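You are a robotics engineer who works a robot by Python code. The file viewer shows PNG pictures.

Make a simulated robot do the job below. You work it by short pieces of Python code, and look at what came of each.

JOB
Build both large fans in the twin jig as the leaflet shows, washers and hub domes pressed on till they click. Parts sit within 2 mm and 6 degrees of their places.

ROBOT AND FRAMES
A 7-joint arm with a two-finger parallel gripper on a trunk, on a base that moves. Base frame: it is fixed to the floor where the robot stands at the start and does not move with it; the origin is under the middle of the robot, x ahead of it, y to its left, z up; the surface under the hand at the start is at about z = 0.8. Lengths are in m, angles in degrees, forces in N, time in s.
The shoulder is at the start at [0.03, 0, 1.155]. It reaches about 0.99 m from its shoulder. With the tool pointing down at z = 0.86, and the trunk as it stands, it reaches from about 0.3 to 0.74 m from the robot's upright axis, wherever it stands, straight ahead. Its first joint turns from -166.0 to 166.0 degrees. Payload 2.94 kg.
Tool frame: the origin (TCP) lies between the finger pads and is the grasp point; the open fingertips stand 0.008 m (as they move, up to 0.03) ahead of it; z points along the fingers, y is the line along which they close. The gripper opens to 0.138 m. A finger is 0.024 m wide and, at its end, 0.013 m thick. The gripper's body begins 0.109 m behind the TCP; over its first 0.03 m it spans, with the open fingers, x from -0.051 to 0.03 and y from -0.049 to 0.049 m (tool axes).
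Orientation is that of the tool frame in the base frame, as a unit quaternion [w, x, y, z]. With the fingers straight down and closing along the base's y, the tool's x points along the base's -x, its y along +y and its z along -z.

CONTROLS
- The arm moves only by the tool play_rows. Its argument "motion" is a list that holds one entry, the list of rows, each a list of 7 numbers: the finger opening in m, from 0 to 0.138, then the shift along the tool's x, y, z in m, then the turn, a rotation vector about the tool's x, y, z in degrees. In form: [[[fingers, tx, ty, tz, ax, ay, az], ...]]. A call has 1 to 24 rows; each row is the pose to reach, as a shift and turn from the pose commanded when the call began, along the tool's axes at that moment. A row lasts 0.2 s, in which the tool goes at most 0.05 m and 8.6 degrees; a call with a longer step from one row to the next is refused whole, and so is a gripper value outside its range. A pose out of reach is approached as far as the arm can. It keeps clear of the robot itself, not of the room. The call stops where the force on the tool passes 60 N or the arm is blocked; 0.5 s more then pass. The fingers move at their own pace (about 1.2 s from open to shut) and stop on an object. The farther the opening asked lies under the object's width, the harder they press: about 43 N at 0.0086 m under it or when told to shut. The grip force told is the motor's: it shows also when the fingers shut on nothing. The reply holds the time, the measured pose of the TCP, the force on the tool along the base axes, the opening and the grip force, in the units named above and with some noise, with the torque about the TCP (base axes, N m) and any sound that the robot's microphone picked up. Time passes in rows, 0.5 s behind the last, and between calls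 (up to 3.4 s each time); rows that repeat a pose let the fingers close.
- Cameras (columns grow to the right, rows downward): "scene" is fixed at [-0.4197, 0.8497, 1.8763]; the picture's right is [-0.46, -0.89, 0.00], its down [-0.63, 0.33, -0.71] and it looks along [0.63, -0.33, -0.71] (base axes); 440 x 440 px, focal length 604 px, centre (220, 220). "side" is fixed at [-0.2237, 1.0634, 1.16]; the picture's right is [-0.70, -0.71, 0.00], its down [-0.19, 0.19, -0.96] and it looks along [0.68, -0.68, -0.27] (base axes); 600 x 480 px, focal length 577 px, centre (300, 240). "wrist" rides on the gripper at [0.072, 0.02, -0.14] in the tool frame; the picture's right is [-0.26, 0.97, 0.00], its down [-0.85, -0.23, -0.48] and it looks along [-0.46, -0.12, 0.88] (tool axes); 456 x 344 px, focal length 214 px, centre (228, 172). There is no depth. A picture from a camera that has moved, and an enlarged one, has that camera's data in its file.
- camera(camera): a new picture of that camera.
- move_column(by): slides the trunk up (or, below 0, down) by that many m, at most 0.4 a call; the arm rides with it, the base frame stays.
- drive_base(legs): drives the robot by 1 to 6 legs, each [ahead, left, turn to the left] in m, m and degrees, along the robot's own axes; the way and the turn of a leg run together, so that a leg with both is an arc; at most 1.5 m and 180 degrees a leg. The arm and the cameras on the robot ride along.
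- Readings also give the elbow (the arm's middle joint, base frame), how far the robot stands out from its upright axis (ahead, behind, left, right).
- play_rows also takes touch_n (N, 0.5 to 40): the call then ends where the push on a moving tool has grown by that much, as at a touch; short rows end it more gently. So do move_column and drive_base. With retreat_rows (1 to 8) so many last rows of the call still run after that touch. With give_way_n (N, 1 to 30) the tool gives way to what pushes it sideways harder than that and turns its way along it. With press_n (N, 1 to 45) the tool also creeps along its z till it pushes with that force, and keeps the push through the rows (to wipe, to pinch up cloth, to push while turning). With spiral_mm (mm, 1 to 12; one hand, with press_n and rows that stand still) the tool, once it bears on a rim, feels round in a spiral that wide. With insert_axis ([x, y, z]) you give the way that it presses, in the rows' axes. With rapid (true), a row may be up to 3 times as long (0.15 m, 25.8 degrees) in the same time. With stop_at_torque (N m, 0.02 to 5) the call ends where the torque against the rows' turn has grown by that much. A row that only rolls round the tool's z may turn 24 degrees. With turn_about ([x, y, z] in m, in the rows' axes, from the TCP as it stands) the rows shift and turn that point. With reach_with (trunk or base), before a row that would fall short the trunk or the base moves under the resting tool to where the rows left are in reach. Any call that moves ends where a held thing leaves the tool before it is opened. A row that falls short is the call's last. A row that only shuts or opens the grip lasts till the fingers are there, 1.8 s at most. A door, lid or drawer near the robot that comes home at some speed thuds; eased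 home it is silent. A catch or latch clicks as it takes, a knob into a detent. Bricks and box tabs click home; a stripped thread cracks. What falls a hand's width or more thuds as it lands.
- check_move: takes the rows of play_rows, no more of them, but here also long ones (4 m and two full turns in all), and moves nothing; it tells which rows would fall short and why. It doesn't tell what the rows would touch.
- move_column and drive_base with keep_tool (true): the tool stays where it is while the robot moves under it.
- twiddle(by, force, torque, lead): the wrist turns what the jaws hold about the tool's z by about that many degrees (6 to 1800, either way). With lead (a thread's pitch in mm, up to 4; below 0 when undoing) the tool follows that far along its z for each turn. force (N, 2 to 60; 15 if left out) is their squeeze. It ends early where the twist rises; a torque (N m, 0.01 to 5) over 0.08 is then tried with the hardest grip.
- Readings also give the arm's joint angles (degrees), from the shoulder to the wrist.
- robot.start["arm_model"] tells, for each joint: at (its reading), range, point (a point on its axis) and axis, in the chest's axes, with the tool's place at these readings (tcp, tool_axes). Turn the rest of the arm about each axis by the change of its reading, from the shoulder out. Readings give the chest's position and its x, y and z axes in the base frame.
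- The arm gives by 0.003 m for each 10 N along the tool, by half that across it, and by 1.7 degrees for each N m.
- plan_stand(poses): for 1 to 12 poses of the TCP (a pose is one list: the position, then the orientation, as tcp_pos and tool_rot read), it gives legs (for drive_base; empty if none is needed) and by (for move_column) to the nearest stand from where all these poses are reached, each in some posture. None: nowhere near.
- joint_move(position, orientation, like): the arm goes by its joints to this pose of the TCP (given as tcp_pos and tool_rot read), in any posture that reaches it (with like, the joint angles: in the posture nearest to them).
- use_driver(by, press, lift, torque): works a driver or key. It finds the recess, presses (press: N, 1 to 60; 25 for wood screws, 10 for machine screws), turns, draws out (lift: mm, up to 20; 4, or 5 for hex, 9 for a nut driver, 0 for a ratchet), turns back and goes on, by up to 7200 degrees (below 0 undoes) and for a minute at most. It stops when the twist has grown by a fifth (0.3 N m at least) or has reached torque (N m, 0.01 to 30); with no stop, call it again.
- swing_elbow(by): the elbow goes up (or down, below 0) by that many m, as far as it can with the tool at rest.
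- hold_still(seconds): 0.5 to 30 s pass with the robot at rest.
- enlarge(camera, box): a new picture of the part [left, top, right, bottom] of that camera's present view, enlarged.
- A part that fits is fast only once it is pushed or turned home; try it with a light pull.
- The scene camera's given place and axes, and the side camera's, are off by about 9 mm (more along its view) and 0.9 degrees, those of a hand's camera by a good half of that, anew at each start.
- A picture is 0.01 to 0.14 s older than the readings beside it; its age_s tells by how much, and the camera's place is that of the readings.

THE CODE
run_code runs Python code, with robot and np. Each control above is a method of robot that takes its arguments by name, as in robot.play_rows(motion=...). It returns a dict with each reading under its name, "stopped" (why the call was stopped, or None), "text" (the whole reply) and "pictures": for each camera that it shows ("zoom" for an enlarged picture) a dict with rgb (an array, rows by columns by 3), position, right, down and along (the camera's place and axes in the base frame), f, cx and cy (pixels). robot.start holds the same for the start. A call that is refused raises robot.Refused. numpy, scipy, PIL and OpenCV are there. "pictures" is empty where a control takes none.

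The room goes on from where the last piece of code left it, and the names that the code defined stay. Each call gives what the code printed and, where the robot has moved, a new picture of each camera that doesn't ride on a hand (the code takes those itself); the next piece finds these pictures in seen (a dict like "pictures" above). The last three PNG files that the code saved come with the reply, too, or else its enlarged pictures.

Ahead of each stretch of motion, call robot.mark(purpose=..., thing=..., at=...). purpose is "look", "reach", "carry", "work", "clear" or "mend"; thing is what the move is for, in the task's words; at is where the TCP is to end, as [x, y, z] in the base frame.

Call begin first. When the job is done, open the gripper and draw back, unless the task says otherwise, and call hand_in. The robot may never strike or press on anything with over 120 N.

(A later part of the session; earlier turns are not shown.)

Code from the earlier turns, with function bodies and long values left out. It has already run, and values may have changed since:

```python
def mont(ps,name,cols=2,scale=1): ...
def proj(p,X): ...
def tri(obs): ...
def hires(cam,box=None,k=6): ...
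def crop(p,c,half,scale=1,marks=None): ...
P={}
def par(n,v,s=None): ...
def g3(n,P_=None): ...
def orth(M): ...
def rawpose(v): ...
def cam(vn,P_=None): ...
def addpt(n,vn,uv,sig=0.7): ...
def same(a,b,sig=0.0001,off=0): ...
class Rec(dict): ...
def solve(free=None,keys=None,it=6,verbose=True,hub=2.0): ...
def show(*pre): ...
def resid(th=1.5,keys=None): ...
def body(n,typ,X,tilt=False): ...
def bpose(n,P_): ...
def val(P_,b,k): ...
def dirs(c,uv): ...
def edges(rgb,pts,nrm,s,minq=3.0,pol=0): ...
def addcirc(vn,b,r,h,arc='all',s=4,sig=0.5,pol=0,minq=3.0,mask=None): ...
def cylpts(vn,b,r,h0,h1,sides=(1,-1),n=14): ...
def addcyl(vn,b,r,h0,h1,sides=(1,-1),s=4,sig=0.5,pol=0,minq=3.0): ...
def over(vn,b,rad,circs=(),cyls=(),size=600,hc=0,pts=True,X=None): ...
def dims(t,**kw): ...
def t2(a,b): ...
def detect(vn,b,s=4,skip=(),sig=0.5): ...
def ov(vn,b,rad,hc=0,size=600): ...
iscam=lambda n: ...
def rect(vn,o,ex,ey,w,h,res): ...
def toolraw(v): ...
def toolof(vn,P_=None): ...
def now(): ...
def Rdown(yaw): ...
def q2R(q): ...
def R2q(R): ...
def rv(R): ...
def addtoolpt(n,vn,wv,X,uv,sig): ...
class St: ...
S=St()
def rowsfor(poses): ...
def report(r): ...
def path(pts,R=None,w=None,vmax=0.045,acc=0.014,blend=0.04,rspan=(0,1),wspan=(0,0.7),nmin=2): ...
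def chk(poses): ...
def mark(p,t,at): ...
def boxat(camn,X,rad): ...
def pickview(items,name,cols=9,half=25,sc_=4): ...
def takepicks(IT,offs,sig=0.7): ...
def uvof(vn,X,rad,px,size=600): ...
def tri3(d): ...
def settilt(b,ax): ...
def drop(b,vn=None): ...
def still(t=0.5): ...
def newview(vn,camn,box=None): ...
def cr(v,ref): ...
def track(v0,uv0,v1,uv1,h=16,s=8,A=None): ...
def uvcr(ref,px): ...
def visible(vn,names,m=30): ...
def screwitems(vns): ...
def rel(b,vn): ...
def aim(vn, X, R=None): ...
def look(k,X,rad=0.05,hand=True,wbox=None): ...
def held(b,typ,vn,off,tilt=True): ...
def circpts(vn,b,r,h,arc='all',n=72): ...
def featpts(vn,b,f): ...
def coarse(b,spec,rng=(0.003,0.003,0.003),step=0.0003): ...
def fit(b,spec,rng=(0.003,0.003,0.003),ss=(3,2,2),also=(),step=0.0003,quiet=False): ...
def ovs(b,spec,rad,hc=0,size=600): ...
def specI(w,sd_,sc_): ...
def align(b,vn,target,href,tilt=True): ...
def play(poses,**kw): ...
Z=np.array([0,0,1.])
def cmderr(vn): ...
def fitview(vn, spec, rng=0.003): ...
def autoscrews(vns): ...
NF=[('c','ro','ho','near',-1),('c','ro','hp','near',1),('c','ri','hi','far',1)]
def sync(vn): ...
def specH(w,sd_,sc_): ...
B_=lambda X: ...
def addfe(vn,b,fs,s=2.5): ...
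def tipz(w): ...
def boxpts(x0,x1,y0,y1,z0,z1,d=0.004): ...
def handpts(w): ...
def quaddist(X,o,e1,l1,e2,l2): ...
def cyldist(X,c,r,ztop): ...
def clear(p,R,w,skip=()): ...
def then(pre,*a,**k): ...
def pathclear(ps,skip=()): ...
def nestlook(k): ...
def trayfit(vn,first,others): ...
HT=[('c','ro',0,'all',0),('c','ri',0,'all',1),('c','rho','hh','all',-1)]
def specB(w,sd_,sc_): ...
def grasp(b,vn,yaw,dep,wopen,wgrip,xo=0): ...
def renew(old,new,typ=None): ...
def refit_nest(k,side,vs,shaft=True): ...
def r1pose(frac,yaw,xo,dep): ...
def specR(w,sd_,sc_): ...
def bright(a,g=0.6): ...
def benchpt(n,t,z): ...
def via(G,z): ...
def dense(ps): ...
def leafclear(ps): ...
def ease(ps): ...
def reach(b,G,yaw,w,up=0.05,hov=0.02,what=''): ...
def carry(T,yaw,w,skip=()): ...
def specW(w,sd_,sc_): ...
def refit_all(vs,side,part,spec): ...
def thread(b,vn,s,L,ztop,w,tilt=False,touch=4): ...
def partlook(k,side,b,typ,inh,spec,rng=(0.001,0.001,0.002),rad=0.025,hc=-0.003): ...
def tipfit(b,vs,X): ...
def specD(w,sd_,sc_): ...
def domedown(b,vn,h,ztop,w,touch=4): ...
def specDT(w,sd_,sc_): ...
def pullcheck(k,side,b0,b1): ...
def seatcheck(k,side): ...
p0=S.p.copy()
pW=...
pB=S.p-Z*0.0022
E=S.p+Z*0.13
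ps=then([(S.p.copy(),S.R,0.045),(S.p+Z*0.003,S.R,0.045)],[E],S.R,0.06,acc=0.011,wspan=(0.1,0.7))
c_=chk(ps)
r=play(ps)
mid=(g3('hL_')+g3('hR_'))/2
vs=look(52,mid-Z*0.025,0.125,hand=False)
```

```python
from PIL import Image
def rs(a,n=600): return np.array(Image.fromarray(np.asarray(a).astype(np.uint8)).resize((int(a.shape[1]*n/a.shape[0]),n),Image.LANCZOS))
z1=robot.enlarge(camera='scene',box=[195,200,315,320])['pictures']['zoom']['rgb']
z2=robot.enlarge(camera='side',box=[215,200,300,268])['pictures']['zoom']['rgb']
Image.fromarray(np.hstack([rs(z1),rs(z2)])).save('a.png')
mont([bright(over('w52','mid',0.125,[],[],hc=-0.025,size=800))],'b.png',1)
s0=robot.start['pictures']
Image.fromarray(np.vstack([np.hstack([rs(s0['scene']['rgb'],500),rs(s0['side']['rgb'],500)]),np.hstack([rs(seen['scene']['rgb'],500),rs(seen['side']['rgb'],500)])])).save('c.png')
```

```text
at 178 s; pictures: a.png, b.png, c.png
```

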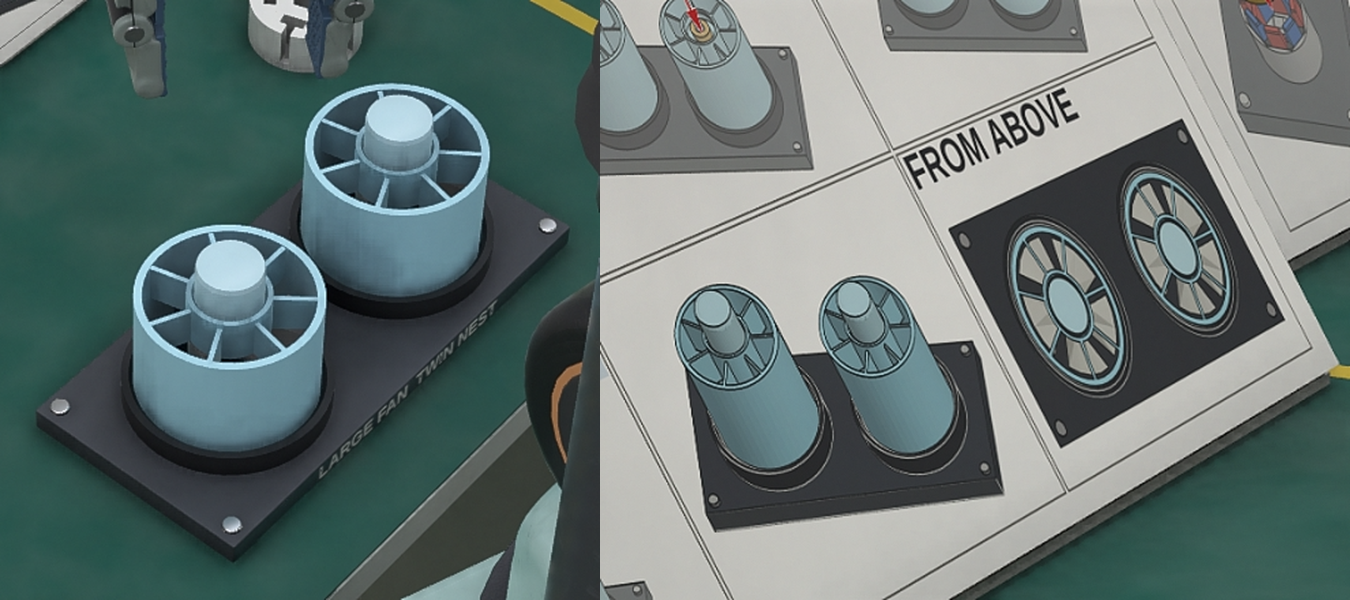

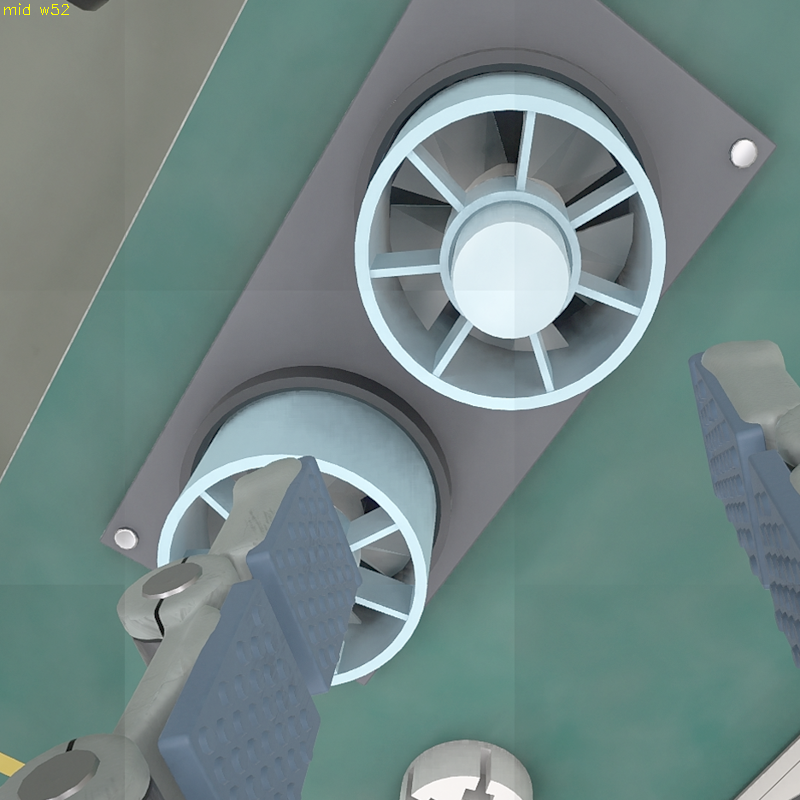

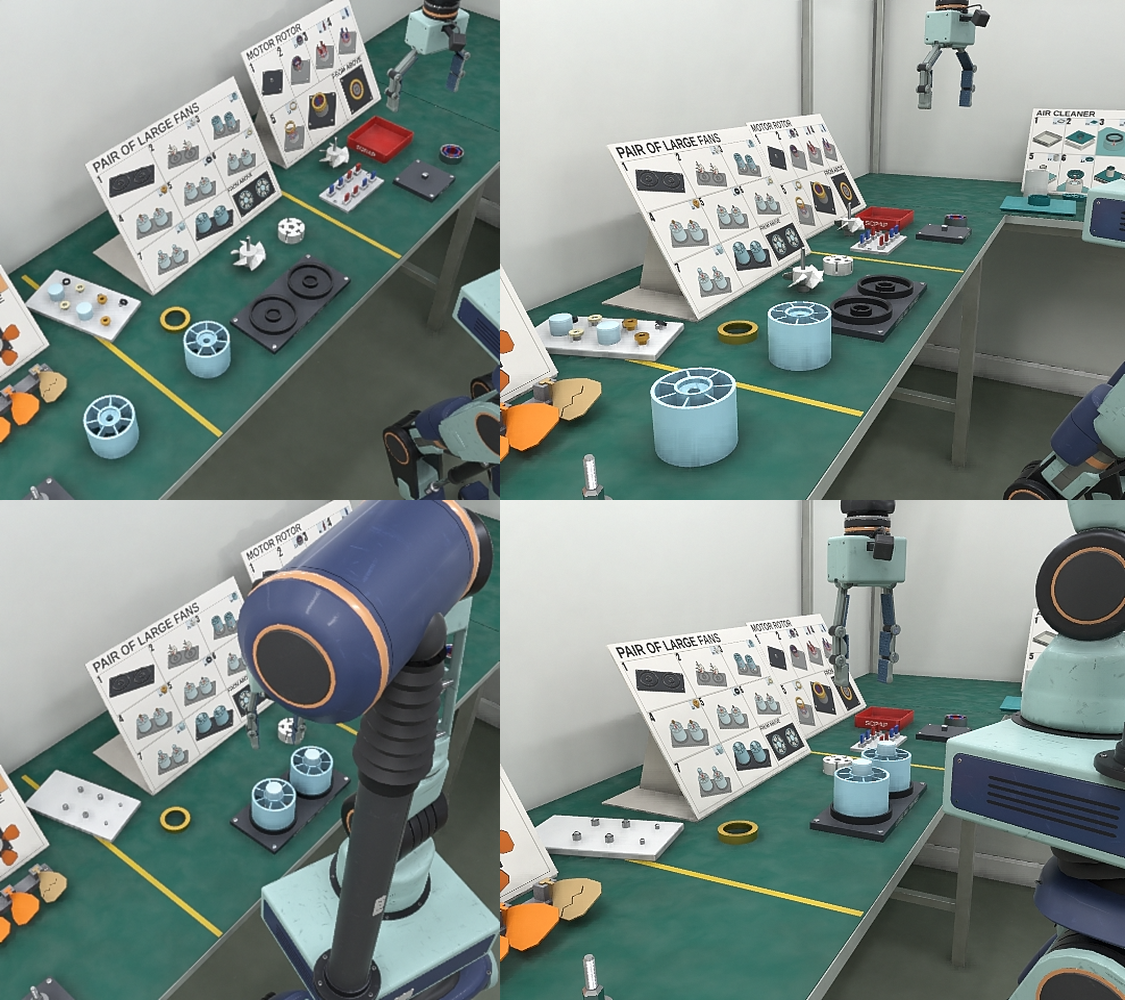

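Request:
hand_in()

```text
Handed in.
```

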